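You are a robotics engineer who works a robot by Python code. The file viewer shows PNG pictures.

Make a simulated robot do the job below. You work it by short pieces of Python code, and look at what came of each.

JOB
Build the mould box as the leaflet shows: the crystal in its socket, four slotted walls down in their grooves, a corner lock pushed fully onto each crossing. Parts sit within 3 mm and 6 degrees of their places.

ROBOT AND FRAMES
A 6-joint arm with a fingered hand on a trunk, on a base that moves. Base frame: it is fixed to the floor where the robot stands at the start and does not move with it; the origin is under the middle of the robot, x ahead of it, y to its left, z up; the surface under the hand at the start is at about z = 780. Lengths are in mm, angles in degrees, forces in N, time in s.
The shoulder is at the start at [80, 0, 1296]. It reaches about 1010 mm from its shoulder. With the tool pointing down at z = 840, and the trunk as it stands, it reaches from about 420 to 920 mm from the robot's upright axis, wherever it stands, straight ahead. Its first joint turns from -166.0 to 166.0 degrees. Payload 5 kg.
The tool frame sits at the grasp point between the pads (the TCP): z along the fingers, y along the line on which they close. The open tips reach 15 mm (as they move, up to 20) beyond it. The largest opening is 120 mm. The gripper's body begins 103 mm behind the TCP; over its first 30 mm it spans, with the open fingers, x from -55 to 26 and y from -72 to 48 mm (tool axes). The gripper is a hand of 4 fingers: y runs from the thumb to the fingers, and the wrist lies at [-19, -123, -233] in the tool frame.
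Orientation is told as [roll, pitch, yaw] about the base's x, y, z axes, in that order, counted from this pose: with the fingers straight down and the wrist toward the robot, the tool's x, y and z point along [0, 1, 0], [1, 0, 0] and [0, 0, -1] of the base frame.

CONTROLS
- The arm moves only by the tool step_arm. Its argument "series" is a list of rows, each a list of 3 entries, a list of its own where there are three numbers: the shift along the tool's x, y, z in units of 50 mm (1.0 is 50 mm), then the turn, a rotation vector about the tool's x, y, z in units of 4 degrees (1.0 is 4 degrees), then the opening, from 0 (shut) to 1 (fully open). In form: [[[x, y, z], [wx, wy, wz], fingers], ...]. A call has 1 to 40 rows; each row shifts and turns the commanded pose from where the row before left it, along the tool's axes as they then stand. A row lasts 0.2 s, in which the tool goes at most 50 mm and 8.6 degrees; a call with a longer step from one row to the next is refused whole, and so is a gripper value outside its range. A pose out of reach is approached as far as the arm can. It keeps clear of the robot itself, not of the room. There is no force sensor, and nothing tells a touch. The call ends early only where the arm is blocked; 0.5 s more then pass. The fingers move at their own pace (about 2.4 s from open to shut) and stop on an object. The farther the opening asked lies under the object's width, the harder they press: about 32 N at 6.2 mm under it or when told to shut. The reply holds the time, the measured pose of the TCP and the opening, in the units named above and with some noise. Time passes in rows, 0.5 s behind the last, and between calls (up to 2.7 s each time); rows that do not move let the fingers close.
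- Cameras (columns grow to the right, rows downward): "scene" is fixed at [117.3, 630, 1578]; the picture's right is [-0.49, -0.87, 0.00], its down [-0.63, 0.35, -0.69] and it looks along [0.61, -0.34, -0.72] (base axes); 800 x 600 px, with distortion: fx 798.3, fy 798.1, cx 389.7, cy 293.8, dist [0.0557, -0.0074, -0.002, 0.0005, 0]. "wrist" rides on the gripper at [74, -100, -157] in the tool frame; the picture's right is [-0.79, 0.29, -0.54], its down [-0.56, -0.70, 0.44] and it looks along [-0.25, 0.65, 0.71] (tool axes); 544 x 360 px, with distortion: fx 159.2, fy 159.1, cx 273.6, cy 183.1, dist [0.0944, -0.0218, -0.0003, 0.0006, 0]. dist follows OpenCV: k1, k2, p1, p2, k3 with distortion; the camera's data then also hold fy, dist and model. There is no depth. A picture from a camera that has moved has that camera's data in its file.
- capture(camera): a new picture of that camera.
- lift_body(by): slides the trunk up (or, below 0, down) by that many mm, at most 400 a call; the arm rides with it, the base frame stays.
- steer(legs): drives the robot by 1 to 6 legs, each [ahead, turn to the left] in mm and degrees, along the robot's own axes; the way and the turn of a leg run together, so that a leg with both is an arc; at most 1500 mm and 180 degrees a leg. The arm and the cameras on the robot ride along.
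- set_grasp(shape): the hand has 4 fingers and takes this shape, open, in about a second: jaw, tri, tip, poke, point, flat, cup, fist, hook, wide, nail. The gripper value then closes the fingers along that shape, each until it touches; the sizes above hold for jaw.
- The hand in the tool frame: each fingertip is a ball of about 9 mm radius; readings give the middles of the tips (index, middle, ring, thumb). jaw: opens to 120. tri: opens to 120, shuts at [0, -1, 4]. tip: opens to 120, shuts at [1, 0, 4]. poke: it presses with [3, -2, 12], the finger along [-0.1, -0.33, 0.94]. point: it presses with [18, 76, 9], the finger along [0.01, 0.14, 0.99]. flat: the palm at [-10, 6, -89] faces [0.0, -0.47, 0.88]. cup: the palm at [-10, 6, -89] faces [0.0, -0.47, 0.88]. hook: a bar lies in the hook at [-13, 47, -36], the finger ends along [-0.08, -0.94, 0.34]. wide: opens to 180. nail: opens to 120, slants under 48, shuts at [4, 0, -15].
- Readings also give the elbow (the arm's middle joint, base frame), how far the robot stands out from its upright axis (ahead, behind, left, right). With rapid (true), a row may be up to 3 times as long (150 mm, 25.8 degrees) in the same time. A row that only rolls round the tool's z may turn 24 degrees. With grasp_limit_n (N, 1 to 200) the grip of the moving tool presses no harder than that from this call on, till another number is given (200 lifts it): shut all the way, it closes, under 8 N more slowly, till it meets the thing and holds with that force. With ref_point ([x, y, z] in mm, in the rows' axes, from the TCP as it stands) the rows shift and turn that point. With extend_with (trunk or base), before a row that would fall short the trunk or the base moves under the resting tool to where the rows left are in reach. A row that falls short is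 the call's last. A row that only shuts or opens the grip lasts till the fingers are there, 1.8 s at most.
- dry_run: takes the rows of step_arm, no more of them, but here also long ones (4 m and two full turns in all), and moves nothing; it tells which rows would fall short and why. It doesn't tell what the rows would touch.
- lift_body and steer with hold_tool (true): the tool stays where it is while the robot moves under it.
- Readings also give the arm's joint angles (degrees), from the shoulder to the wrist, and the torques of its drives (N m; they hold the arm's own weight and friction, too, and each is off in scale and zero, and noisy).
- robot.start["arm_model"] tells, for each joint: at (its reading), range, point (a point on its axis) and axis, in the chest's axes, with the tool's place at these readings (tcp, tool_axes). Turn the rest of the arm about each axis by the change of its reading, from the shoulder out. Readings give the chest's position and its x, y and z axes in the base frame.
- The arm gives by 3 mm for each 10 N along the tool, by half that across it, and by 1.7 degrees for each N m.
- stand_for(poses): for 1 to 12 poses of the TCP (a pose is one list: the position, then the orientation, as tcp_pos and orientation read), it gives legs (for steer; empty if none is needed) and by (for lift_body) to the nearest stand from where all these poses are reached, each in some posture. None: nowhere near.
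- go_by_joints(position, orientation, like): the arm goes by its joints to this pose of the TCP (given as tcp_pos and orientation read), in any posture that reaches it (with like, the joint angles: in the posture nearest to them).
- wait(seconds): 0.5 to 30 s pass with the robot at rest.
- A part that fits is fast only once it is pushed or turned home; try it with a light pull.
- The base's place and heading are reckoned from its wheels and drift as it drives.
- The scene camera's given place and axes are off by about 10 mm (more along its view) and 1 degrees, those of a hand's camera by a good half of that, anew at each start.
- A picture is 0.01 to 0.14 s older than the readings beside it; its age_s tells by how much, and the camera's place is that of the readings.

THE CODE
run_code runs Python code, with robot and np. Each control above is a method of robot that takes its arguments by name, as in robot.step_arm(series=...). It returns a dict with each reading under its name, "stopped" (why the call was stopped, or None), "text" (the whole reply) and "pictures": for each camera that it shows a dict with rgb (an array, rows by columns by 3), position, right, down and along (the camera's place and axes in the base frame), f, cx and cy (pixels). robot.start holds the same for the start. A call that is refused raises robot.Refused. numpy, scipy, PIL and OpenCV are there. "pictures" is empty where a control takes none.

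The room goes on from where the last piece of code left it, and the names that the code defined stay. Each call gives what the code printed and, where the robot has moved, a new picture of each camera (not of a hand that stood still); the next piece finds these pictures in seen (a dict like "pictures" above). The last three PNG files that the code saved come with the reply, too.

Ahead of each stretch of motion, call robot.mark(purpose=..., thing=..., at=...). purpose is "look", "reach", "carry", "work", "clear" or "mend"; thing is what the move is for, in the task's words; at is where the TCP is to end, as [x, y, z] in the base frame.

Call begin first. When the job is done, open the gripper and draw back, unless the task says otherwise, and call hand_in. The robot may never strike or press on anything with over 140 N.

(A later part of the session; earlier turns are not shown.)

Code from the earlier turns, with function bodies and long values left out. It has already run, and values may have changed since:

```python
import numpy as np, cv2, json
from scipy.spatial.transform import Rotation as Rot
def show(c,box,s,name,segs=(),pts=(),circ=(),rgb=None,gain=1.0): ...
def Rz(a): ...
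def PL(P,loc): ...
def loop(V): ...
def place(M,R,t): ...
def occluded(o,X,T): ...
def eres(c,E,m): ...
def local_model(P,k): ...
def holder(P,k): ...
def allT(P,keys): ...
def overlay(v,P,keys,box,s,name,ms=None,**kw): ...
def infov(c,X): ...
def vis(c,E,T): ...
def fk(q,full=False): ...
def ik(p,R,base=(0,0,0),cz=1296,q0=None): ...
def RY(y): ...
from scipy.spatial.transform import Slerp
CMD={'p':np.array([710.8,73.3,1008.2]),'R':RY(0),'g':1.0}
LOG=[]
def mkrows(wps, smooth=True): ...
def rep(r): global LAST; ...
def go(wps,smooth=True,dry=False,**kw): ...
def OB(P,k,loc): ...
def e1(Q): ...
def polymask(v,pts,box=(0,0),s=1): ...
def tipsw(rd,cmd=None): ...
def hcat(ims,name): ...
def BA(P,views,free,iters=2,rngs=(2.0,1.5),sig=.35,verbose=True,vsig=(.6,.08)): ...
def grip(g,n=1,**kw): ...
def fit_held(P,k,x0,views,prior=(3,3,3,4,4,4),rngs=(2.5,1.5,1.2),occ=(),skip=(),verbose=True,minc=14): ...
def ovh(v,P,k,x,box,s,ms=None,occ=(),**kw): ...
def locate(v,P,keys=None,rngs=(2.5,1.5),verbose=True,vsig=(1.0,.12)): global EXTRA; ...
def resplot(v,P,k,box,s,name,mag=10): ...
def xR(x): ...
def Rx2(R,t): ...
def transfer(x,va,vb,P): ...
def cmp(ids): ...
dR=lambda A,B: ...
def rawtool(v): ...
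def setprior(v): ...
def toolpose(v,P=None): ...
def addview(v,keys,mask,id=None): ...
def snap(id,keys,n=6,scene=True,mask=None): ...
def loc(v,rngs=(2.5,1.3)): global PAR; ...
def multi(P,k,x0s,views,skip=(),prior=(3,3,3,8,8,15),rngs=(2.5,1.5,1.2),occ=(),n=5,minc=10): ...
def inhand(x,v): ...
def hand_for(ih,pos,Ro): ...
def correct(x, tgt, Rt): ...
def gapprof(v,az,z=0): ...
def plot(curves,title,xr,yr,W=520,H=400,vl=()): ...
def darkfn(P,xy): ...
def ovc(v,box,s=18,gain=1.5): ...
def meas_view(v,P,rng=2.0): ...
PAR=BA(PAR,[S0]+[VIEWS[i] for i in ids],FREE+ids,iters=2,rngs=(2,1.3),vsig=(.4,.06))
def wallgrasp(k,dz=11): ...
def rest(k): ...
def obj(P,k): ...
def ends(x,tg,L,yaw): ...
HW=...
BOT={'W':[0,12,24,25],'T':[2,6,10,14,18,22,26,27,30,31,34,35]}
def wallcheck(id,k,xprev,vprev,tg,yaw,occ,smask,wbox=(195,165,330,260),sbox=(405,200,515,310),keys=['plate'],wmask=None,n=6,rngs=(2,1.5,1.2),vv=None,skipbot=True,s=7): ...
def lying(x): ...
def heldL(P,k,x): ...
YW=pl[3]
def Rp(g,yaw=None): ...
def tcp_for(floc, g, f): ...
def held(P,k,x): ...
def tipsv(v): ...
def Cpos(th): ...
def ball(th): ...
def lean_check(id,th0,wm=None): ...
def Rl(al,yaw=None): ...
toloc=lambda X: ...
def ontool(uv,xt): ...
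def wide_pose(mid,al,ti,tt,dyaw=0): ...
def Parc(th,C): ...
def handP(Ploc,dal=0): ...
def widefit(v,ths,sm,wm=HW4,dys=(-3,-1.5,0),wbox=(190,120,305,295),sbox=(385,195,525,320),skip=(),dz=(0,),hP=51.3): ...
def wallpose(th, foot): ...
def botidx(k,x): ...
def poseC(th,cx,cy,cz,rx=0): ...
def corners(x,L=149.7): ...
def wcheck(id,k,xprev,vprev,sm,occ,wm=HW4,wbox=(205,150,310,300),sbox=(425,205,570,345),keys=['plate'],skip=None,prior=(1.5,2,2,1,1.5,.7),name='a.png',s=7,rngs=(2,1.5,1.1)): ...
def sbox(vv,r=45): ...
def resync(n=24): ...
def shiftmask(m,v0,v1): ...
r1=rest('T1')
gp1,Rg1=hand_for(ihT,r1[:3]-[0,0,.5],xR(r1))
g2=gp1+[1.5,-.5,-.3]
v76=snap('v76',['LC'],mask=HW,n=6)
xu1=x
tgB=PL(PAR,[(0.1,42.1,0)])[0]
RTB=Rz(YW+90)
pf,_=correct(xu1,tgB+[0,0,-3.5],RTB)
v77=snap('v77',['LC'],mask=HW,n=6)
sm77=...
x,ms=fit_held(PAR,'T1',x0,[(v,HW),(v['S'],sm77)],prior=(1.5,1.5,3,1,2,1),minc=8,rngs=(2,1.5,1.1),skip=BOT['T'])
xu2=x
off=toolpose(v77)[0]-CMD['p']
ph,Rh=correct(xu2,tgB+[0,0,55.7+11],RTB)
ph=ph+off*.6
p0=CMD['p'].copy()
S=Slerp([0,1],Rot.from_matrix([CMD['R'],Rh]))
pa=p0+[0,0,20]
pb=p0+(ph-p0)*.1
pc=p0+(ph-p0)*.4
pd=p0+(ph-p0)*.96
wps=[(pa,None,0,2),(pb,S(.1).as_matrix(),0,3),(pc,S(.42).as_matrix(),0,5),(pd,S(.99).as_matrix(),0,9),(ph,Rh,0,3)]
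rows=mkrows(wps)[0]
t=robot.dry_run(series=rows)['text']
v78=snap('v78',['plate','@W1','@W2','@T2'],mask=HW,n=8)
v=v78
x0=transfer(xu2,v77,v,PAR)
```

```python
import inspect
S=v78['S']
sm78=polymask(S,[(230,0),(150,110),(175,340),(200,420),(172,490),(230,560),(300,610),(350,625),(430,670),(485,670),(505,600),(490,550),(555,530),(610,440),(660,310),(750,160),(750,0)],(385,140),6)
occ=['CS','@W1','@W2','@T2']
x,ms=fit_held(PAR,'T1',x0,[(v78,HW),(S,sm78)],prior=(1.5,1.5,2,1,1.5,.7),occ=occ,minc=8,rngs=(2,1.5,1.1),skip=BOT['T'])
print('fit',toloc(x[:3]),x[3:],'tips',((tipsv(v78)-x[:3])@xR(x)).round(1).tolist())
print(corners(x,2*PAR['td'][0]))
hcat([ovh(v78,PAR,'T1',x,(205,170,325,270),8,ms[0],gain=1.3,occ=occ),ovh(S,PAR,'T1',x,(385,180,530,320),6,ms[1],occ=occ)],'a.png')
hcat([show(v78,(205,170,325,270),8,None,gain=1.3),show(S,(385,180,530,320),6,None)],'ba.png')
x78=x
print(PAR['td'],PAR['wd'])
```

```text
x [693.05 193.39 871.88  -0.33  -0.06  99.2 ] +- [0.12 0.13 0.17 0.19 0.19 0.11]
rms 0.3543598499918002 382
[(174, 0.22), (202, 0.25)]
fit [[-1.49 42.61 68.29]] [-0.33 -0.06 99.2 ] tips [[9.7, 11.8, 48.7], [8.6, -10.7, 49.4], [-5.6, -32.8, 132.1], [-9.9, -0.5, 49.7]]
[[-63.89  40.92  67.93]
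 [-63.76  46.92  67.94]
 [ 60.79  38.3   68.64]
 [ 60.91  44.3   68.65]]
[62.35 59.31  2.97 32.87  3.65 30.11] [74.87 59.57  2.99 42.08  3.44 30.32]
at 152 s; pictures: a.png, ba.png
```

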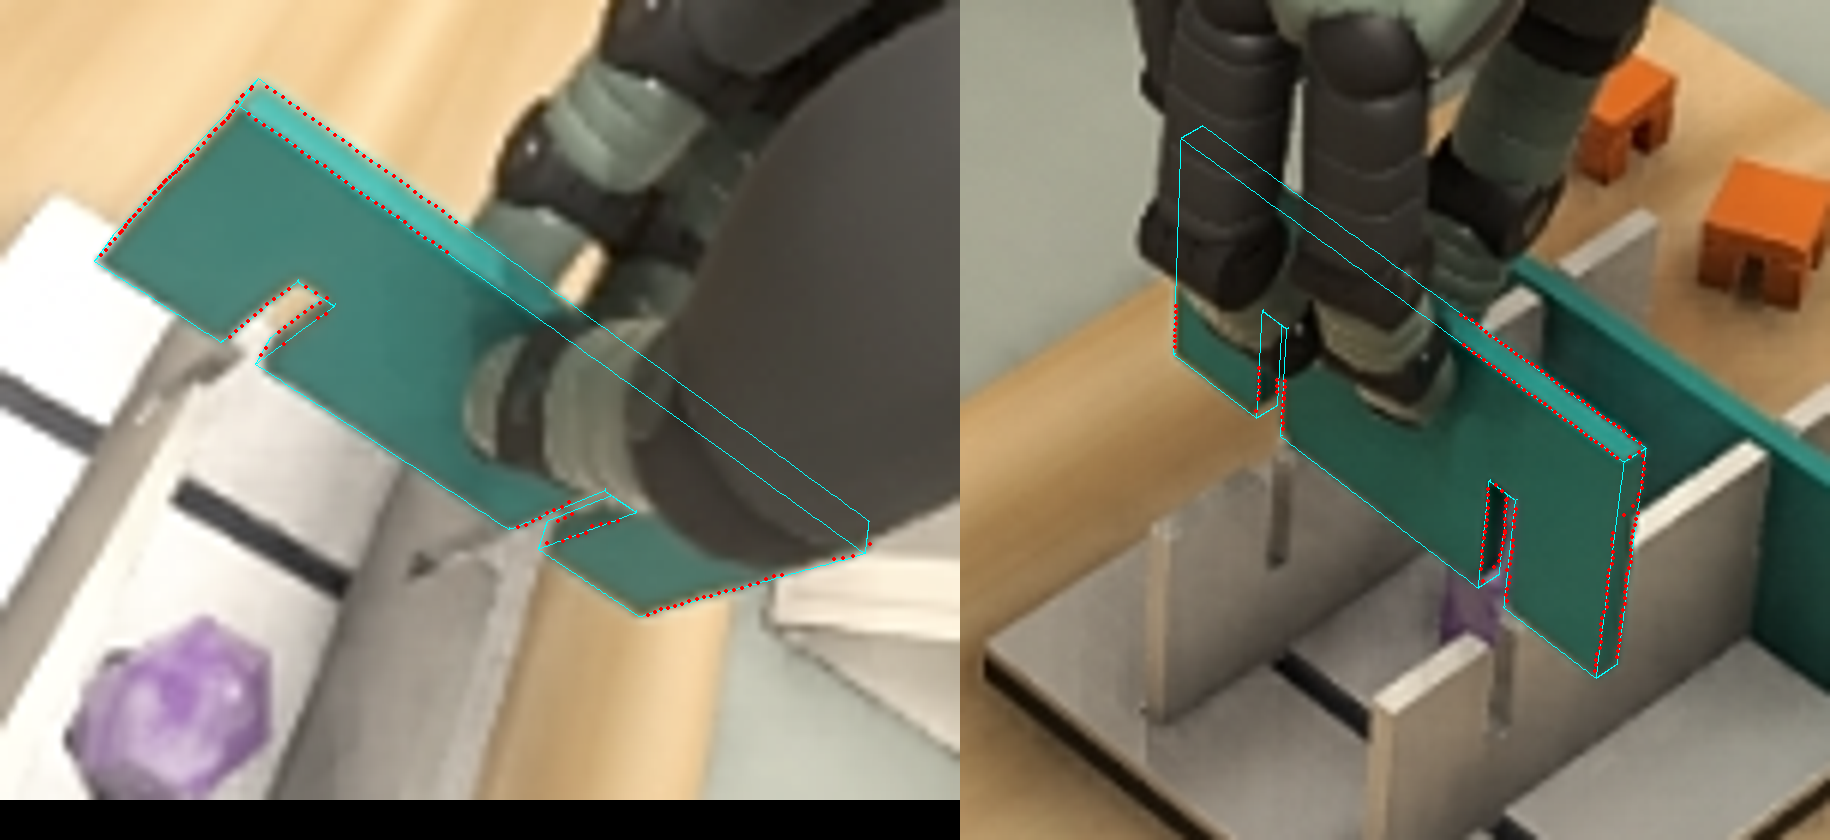

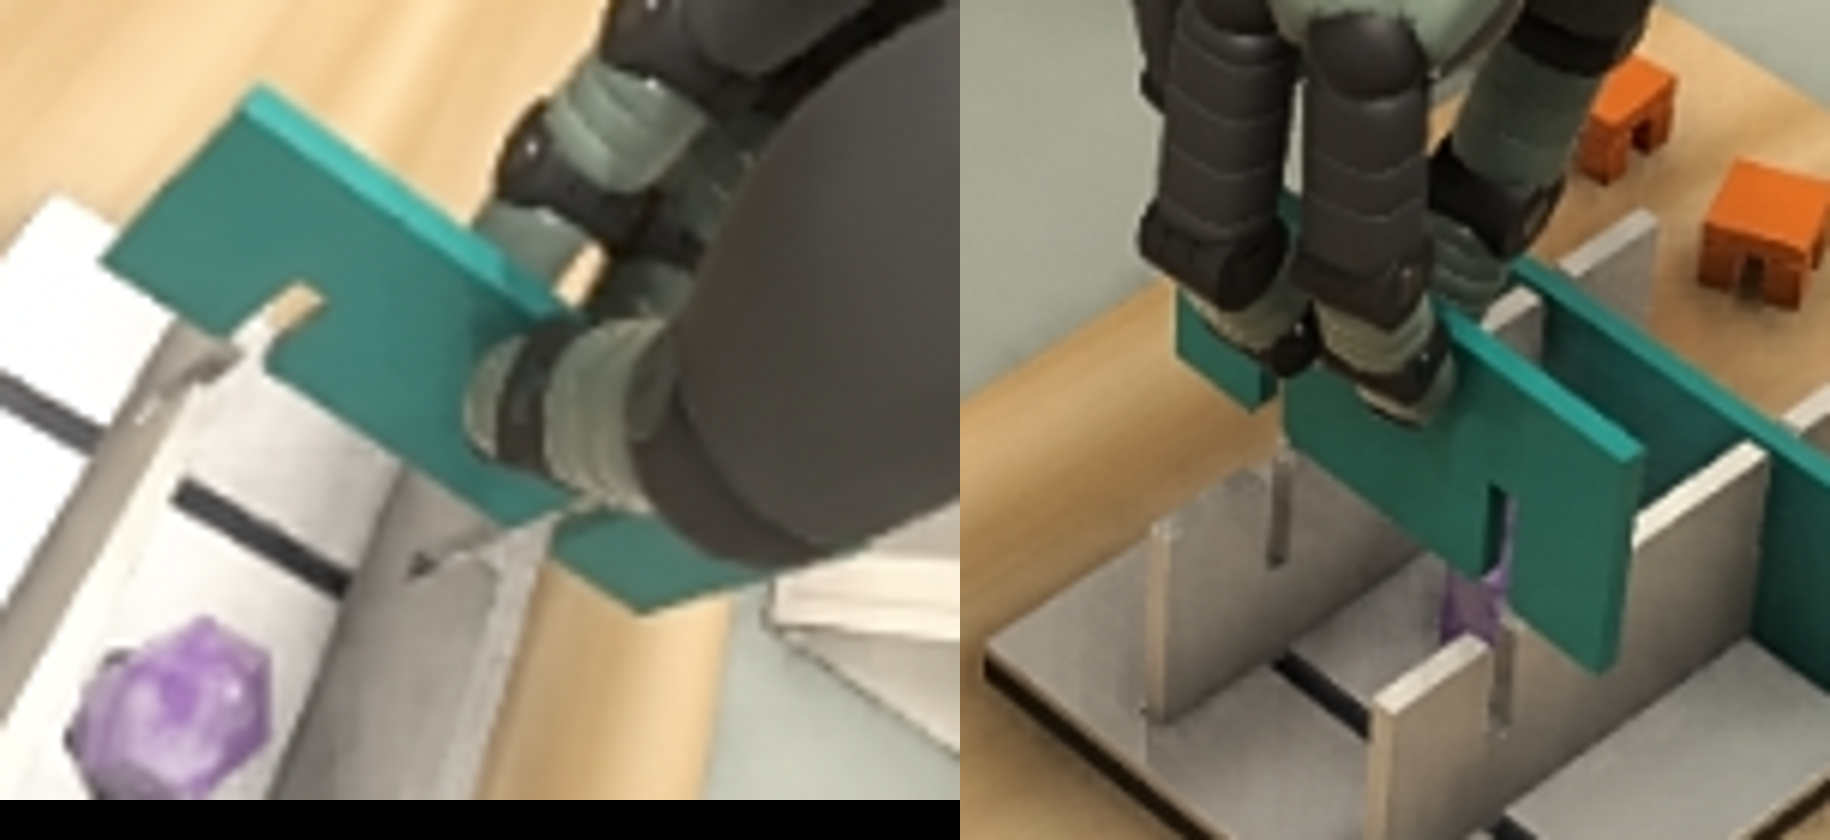

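```python
for k in ('@W1','@W2'):
    xx=PAR[k]; Rw=xR(xx)
    print(k,toloc(xx[:3]),xx[3:])
    for s in (-1,1):
        for ax in (0,1):
            d=np.zeros(3); d[ax]=s*PAR['wd'][3]; d[2]=PAR['wd'][1]
            print('  ',s,ax,toloc(xx[:3]+Rw@d))
print('@T2',toloc(PAR['@T2'][:3]),PAR['@T2'][3:])
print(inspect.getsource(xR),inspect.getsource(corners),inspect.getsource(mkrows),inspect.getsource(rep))
for l in LOG[-12:]: print(l if not isinstance(l,dict) else {k:l[k] for k in l if k in('tcp_pos','time','t')})
```

```text
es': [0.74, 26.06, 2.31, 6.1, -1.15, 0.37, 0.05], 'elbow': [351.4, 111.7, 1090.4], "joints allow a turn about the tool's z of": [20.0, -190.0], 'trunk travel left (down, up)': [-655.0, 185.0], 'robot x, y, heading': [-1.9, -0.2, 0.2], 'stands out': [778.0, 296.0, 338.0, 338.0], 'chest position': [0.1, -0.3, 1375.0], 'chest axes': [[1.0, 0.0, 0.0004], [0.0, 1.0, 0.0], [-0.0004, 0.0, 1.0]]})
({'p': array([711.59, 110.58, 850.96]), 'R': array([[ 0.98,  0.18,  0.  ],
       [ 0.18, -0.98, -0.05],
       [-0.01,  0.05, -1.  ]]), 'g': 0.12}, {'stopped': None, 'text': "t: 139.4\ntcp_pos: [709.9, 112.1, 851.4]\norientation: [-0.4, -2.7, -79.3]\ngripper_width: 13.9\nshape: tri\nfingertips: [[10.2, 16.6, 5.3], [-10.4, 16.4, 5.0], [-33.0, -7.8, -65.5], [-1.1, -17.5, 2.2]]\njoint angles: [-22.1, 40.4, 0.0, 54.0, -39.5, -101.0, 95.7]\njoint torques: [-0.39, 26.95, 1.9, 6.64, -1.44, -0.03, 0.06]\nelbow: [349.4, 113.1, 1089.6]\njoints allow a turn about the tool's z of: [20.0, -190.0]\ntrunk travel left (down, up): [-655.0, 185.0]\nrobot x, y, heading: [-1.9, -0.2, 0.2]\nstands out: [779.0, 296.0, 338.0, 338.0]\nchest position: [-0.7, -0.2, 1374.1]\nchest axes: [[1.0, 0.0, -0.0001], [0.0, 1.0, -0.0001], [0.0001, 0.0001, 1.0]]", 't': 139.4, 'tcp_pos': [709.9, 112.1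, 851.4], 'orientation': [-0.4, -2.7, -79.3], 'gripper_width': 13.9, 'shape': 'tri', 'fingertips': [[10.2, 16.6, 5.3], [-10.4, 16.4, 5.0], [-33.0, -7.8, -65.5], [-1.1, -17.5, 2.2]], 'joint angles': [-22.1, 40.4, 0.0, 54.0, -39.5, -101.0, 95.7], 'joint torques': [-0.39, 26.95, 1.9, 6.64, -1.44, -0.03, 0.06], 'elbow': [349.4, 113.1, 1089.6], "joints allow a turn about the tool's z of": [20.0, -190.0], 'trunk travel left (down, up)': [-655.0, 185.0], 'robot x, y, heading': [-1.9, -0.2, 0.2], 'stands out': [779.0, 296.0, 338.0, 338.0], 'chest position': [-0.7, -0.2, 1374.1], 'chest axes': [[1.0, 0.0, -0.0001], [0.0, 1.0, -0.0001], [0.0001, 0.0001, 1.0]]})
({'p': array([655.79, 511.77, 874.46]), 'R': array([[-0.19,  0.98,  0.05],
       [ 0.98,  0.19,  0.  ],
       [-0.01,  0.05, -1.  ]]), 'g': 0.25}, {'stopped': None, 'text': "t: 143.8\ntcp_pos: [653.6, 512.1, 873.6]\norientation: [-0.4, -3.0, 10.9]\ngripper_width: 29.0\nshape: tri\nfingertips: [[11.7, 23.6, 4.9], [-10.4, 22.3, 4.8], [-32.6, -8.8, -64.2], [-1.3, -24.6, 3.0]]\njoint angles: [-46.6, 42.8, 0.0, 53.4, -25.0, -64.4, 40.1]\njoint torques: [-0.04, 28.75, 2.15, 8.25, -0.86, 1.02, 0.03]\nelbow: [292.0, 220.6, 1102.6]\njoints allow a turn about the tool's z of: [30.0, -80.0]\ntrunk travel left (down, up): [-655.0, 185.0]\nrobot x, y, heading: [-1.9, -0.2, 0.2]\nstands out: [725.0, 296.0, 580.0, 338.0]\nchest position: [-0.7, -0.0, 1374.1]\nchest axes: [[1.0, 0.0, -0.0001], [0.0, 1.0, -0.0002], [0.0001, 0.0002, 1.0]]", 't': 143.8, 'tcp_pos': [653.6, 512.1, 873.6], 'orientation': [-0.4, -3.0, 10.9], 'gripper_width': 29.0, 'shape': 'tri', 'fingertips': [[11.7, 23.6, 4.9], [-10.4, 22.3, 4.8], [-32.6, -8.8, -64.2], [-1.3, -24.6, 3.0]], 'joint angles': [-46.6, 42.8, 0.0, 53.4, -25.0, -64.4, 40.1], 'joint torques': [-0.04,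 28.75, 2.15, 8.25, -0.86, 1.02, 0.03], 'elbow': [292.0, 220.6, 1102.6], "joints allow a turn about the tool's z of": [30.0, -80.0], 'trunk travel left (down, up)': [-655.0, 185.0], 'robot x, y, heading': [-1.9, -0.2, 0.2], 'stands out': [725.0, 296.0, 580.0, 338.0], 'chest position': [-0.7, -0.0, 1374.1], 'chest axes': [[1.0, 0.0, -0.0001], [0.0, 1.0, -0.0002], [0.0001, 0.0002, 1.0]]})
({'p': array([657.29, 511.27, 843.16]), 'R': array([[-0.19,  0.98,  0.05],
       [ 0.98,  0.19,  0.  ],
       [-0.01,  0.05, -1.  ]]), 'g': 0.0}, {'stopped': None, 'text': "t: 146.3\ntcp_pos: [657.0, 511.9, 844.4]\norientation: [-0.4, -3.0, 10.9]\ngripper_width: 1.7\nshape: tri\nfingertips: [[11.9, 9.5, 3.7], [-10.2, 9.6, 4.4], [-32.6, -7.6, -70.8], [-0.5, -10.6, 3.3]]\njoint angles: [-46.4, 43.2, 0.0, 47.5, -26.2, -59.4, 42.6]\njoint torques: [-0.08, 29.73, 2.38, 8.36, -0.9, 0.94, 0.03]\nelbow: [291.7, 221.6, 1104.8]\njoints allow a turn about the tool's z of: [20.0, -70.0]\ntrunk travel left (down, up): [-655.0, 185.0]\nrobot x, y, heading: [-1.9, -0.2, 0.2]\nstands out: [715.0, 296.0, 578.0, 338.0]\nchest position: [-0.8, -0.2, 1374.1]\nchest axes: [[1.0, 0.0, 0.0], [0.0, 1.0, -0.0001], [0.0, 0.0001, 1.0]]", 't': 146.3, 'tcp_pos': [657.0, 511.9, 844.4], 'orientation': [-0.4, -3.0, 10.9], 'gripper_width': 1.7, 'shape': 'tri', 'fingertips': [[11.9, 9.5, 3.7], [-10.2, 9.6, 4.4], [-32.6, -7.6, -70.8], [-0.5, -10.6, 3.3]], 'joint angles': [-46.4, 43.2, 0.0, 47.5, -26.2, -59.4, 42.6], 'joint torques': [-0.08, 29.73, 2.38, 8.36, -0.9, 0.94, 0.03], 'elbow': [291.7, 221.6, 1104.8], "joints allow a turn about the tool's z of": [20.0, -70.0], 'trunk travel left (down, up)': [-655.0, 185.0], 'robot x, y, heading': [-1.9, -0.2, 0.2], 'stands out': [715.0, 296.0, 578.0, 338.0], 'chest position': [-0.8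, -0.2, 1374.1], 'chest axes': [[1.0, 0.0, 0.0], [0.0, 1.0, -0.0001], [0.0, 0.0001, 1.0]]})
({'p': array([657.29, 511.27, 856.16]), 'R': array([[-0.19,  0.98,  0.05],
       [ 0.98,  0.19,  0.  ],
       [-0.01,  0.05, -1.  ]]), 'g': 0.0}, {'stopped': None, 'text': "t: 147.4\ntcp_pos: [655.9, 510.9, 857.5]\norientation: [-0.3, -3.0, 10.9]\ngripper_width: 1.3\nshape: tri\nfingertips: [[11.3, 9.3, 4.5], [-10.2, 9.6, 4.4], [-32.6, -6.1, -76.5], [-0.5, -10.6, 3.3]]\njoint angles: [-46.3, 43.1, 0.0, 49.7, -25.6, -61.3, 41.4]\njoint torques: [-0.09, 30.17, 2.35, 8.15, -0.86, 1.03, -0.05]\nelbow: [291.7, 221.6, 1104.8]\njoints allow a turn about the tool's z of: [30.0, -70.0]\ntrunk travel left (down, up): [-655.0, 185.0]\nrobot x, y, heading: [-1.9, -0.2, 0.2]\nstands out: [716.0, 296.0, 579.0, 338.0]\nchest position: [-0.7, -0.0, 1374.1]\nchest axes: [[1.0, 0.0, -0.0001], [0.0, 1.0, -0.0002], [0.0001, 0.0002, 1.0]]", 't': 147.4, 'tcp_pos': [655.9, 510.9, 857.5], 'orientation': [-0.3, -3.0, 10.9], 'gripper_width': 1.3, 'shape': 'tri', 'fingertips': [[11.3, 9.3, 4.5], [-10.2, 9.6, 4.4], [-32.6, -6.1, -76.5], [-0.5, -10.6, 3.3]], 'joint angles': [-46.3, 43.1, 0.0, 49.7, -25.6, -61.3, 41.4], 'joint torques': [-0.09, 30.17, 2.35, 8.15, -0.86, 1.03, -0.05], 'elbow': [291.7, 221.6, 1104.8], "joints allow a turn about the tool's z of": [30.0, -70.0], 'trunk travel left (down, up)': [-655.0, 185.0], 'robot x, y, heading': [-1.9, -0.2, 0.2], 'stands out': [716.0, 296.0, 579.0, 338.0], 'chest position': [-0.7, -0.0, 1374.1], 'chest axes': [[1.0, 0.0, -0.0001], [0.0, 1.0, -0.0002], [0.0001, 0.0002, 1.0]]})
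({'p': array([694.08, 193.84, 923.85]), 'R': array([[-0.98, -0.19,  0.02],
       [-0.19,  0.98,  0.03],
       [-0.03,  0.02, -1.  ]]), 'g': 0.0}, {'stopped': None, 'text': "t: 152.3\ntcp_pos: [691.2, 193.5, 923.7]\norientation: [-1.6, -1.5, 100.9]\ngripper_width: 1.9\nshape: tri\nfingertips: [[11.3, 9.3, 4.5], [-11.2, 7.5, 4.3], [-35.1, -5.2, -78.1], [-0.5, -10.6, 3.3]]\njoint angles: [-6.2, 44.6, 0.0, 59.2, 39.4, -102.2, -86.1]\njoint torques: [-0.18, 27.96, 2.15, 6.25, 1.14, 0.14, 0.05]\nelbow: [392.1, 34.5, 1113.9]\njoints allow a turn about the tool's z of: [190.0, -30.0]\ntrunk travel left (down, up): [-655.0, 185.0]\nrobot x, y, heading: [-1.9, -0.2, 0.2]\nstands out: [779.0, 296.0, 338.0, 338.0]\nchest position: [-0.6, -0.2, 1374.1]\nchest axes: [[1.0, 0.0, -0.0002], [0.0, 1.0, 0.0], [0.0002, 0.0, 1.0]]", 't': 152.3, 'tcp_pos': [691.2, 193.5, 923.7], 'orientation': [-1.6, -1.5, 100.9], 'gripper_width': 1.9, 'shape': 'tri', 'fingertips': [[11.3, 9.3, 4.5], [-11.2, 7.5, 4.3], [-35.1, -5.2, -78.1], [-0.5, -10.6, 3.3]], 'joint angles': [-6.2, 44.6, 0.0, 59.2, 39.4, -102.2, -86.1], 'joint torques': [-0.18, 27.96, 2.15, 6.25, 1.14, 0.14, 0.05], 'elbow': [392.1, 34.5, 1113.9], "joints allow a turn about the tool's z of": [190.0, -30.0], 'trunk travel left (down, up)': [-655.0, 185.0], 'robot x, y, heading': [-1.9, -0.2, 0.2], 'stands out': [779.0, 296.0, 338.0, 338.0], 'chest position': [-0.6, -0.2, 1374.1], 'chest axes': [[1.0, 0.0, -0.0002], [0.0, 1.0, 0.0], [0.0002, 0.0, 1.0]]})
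at 152 s; pictures: none, as the robot has not moved
```

```python
for k in ('@W1','@W2'):
    xx=PAR[k]; Rw=xR(xx)
    print(k,toloc(xx[:3]),xx[3:])
    for s in (-1,1):
        d=np.array([0,s*PAR['wd'][3],PAR['wd'][1]])
        d2=np.array([s*PAR['wd'][3],0,PAR['wd'][1]])
        print('  ',s,toloc(xx[:3]+Rw@d),toloc(xx[:3]+Rw@d2))
print('@T2',toloc(PAR['@T2'][:3]),PAR['@T2'][3:])
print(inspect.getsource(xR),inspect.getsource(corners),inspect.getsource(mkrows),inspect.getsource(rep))
```

```text
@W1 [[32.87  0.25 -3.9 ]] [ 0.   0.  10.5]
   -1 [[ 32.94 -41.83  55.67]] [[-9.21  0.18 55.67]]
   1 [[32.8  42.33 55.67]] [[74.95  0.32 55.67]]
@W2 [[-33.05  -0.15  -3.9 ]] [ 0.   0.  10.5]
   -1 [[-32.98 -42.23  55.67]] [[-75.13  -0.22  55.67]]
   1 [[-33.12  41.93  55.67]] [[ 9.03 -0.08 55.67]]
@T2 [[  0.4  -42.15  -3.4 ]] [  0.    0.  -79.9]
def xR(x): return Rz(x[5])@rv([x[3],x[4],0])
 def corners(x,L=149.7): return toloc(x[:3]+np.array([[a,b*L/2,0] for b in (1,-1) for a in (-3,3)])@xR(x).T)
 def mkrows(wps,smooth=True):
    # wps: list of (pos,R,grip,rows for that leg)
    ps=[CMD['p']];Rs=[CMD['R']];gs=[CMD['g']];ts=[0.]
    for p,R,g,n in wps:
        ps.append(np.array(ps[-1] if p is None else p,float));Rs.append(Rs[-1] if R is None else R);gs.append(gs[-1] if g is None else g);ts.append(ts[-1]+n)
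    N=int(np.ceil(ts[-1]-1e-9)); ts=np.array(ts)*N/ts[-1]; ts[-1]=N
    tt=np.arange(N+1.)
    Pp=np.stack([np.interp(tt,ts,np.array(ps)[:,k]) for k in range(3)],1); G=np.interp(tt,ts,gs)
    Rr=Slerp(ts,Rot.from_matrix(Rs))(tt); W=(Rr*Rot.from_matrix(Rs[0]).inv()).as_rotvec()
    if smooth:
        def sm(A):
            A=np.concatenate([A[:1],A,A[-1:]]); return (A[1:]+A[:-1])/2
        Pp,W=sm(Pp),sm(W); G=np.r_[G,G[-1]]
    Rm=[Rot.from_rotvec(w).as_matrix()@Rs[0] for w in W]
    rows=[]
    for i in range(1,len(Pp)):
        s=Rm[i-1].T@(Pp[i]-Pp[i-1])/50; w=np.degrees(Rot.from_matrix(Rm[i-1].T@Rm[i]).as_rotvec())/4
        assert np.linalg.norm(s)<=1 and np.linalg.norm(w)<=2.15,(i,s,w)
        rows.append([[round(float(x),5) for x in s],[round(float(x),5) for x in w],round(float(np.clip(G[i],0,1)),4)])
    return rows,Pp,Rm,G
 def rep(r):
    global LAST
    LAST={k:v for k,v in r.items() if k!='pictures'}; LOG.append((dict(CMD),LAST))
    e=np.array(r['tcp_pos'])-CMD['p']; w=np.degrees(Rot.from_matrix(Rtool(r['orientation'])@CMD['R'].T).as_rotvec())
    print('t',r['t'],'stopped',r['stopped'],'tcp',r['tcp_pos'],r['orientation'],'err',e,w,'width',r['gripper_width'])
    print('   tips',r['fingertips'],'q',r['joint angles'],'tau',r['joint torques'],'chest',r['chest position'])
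at 152 s; pictures: none, as the robot has not moved
```

```python
tgB=PL(PAR,[[0.0,42.1,0]])[0]; RTB=Rz(YW+90.05)
pA,RA=correct(x78,tgB+[0,0,60],RTB)
print(pA-CMD['p'])
pB=pA-[0,0,30]
robot.mark(purpose='carry',thing='second teal slotted wall',at=[round(float(a),1) for a in pA-[0,0,64]])
r=go([(pA,RA,0,3),(pA-[0,0,8],RA,0,3),(pB,RA,0,5)],grasp_limit_n=20)
sm79=shiftmask(sm78,v78,CMD['p'])
v79,x79,xc=wcheck('v79','T1',x78,v78,sm79,occ,wm=HW,wbox=(205,170,325,270),sbox=(395,195,540,335),keys=['plate'],s=7)
```

```text
[ 1.83 -0.11 -8.3 ]
t 155.2 stopped None tcp [694.2, 193.6, 886.8] [-1.7, -1.1, 102.1] err [-1.71 -0.14  1.24] [-0.03 -0.35 -0.17] width 0.1
   tips [[10.7, 8.5, 4.3], [-9.6, 9.2, 4.7], [-35.1, -5.2, -78.1], [0.3, -10.1, 3.0]] q [-6.3, 45.1, 0.0, 51.7, 38.7, -97.6, -91.4] tau [-0.19, 28.45, 2.17, 6.32, 1.25, 0.0, -0.05] chest [-0.7, -0.3, 1374.1]
v79 [ 0.73 -0.33 -0.49 -0.01  0.01 -0.02] +- [0.26 0.23 0.17 0.05 0.05 0.05]
rms 0.3693865864744108 488
v79 {'plate': (482, 0.23)}
tool-cmd [-1.56  1.01  1.34] [ 0.19 -0.39 -0.13]
carried [[ 0.64 42.95 30.09]] [ -0.26   0.14 100.47]
x [695.04 193.64 833.49  -0.52   0.99 100.77] +- [0.14 0.16 0.19 0.21 0.22 0.13]
rms 0.3248955256250336 303
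[(152, 0.23), (145, 0.22)]
fit [[ 0.52 42.5  29.9 ]] [ -0.52   0.99 100.77] tips [[8.7, 10.8, 49.2], [9.9, -9.5, 49.3], [-7.3, -33.5, 132.0], [-9.7, -0.0, 50.0]]
[[-61.81  39.1   29.38]
 [-61.85  45.1   29.28]
 [ 62.89  39.91  30.51]
 [ 62.85  45.91  30.41]]
at 155 s; pictures: scene, wrist, a.png, ba.png
```

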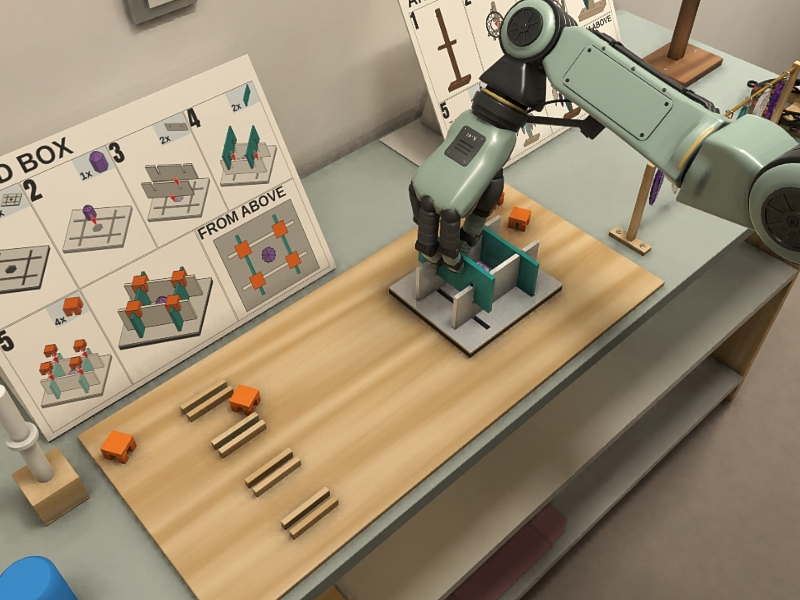

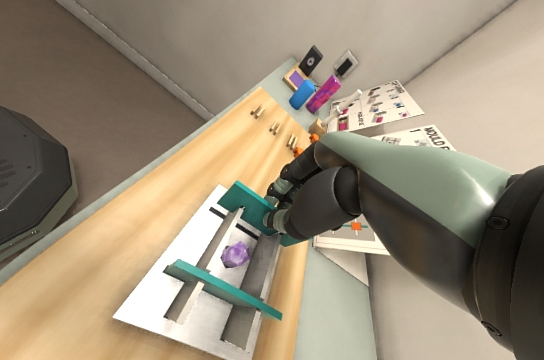

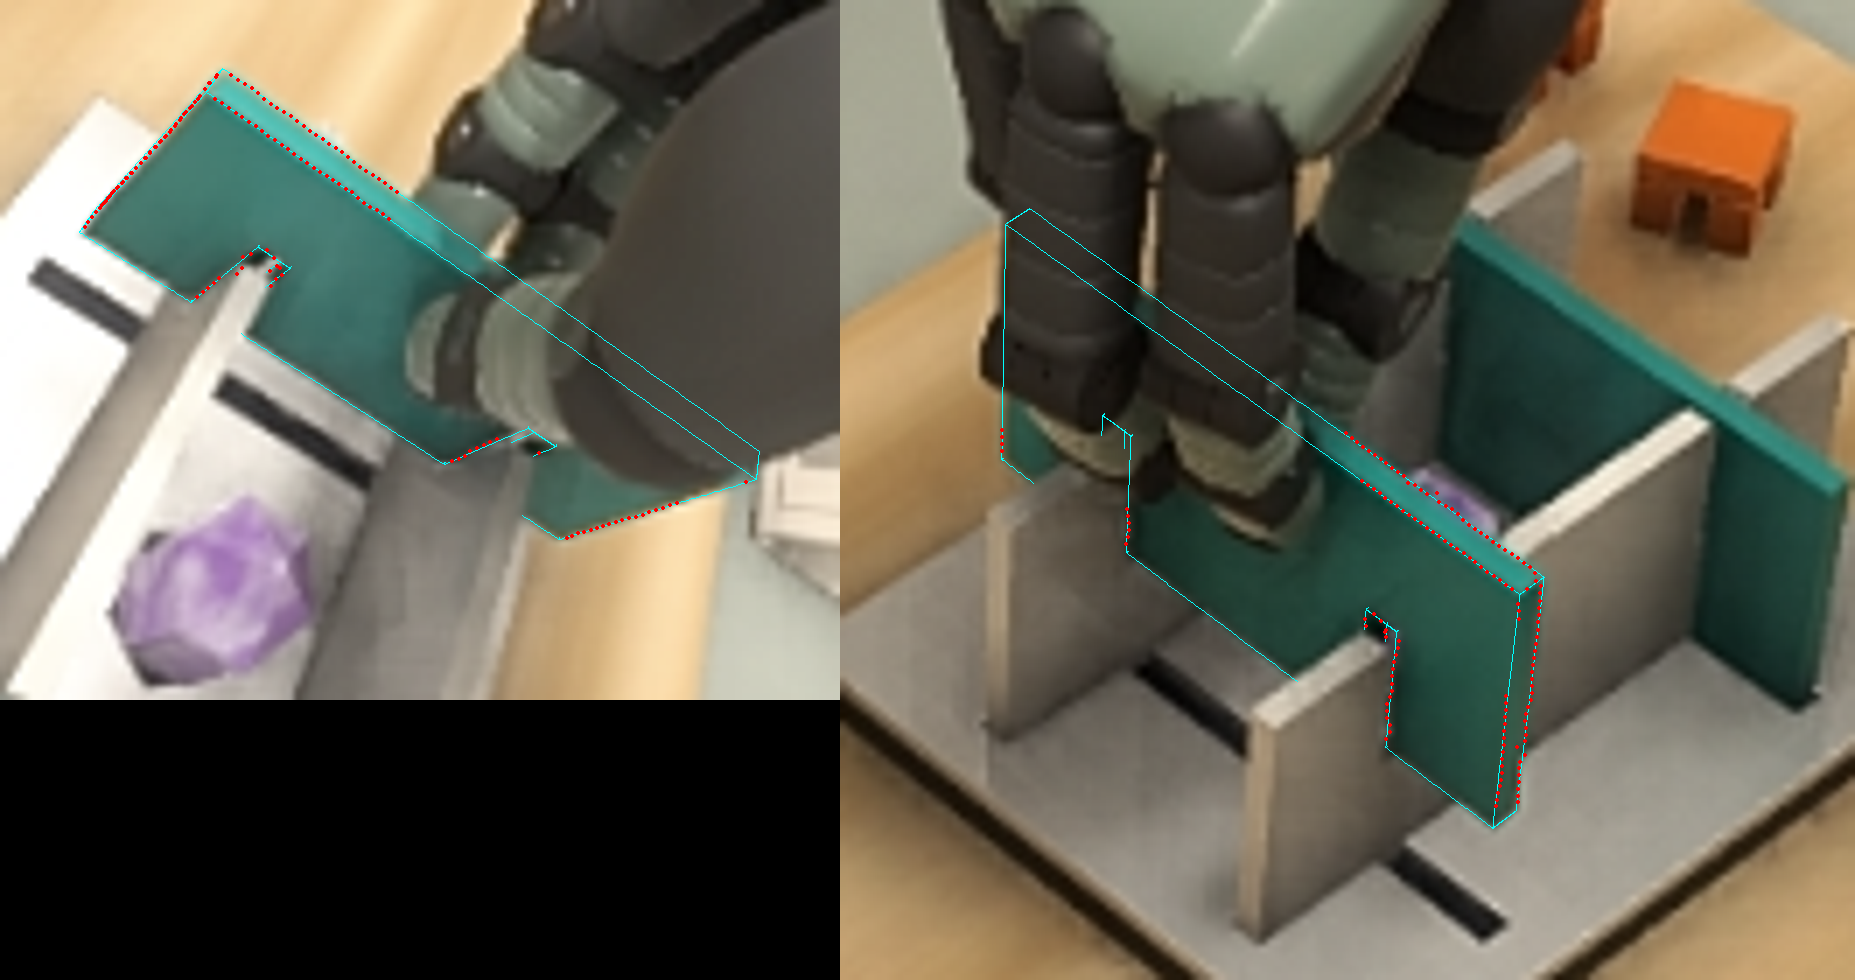

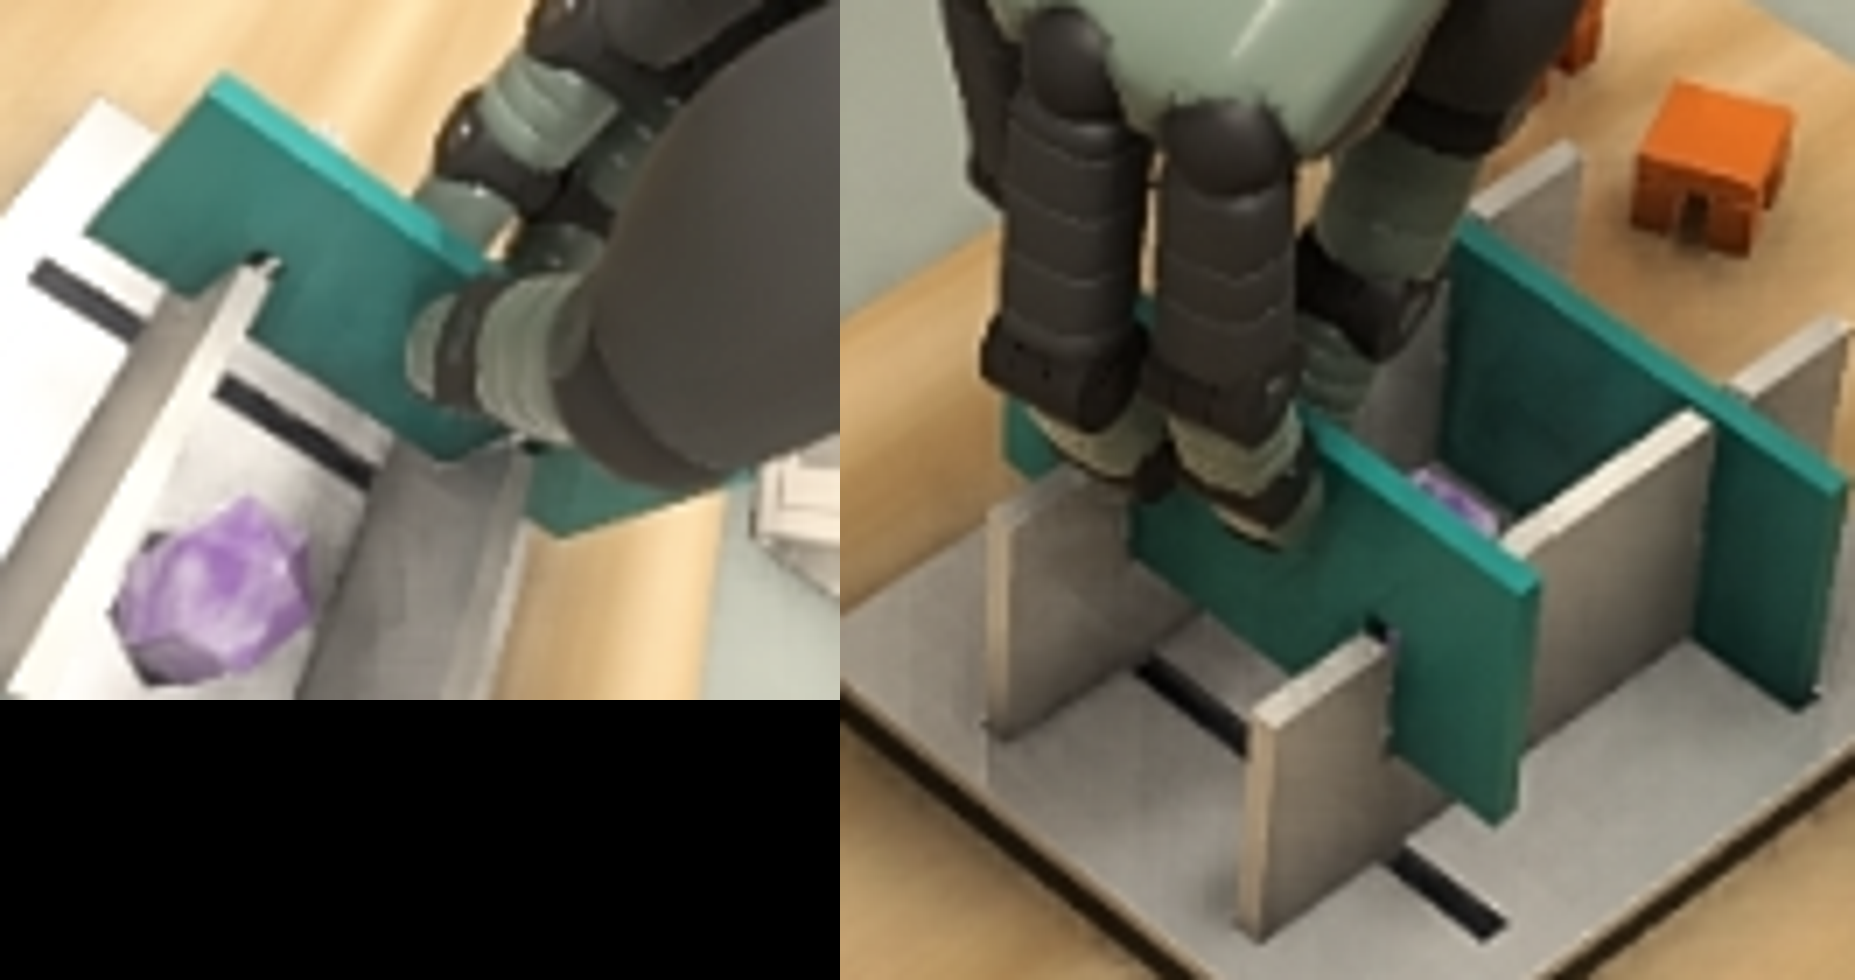

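```python
xa=x79.copy(); xa[3:5]=(.6*x79+.4*xc)[3:5]; xa[:2]=(.7*x79+.3*xc)[:2]; xa[5]=100.65
pA,RA=correct(xa,tgB+[0,0,28],RTB)
print(pA-CMD['p'],dR(RA,CMD['R']))
r=go([(pA,RA,0,2),(pA-[0,0,6],RA,0,3),(pA-[0,0,25.5],RA,0,5)],grasp_limit_n=20)
sm80=shiftmask(sm78,v78,CMD['p'])
v80,x80,xc=wcheck('v80','T1',xa,v79,sm80,occ,wm=HW,wbox=(205,170,325,270),sbox=(395,205,540,345),keys=['plate'],s=7)
```

```text
[ 0.03 -1.15 -1.91] [ 0.57  0.53 -0.2 ]
t 157.7 stopped None tcp [693.7, 191.5, 858.9] [-0.9, -2.0, 102.1] err [-2.24 -1.09  0.75] [0.11 0.09 0.05] width 0.1
   tips [[10.7, 8.5, 4.3], [-9.6, 9.2, 4.7], [-35.1, -5.2, -78.1], [0.3, -10.1, 3.0]] q [-5.8, 46.0, 0.0, 45.1, 39.0, -94.0, -94.7] tau [1.26, 27.43, 1.56, 6.09, 0.77, -0.26, 0.04] chest [-0.6, -0.0, 1374.1]
v80 [ 0.29 -0.67 -0.3  -0.   -0.02 -0.  ] +- [0.24 0.22 0.17 0.05 0.05 0.05]
rms 0.3789763354129071 395
v80 {'plate': (389, 0.25)}
tool-cmd [-2.45 -0.24  1.77] [0.15 0.1  0.1 ]
carried [[-1.57 41.09  2.9 ]] [  0.49  -0.05 100.69]
x [693.73 192.49 806.34  -0.23  -0.28 100.53] +- [0.15 0.19 0.19 0.22 0.23 0.15]
rms 0.27432777791918767 282
[(135, 0.17), (141, 0.19)]
fit [[-0.98 41.61  2.75]] [ -0.23  -0.28 100.53] tips [[8.5, 10.9, 49.4], [9.8, -9.3, 49.3], [-6.5, -34.4, 131.9], [-9.8, 0.0, 50.3]]
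[[-63.32  38.48   2.48]
 [-63.33  44.48   2.51]
 [ 61.38  38.74   2.99]
 [ 61.37  44.74   3.02]]
at 158 s; pictures: scene, wrist, a.png, ba.png
```

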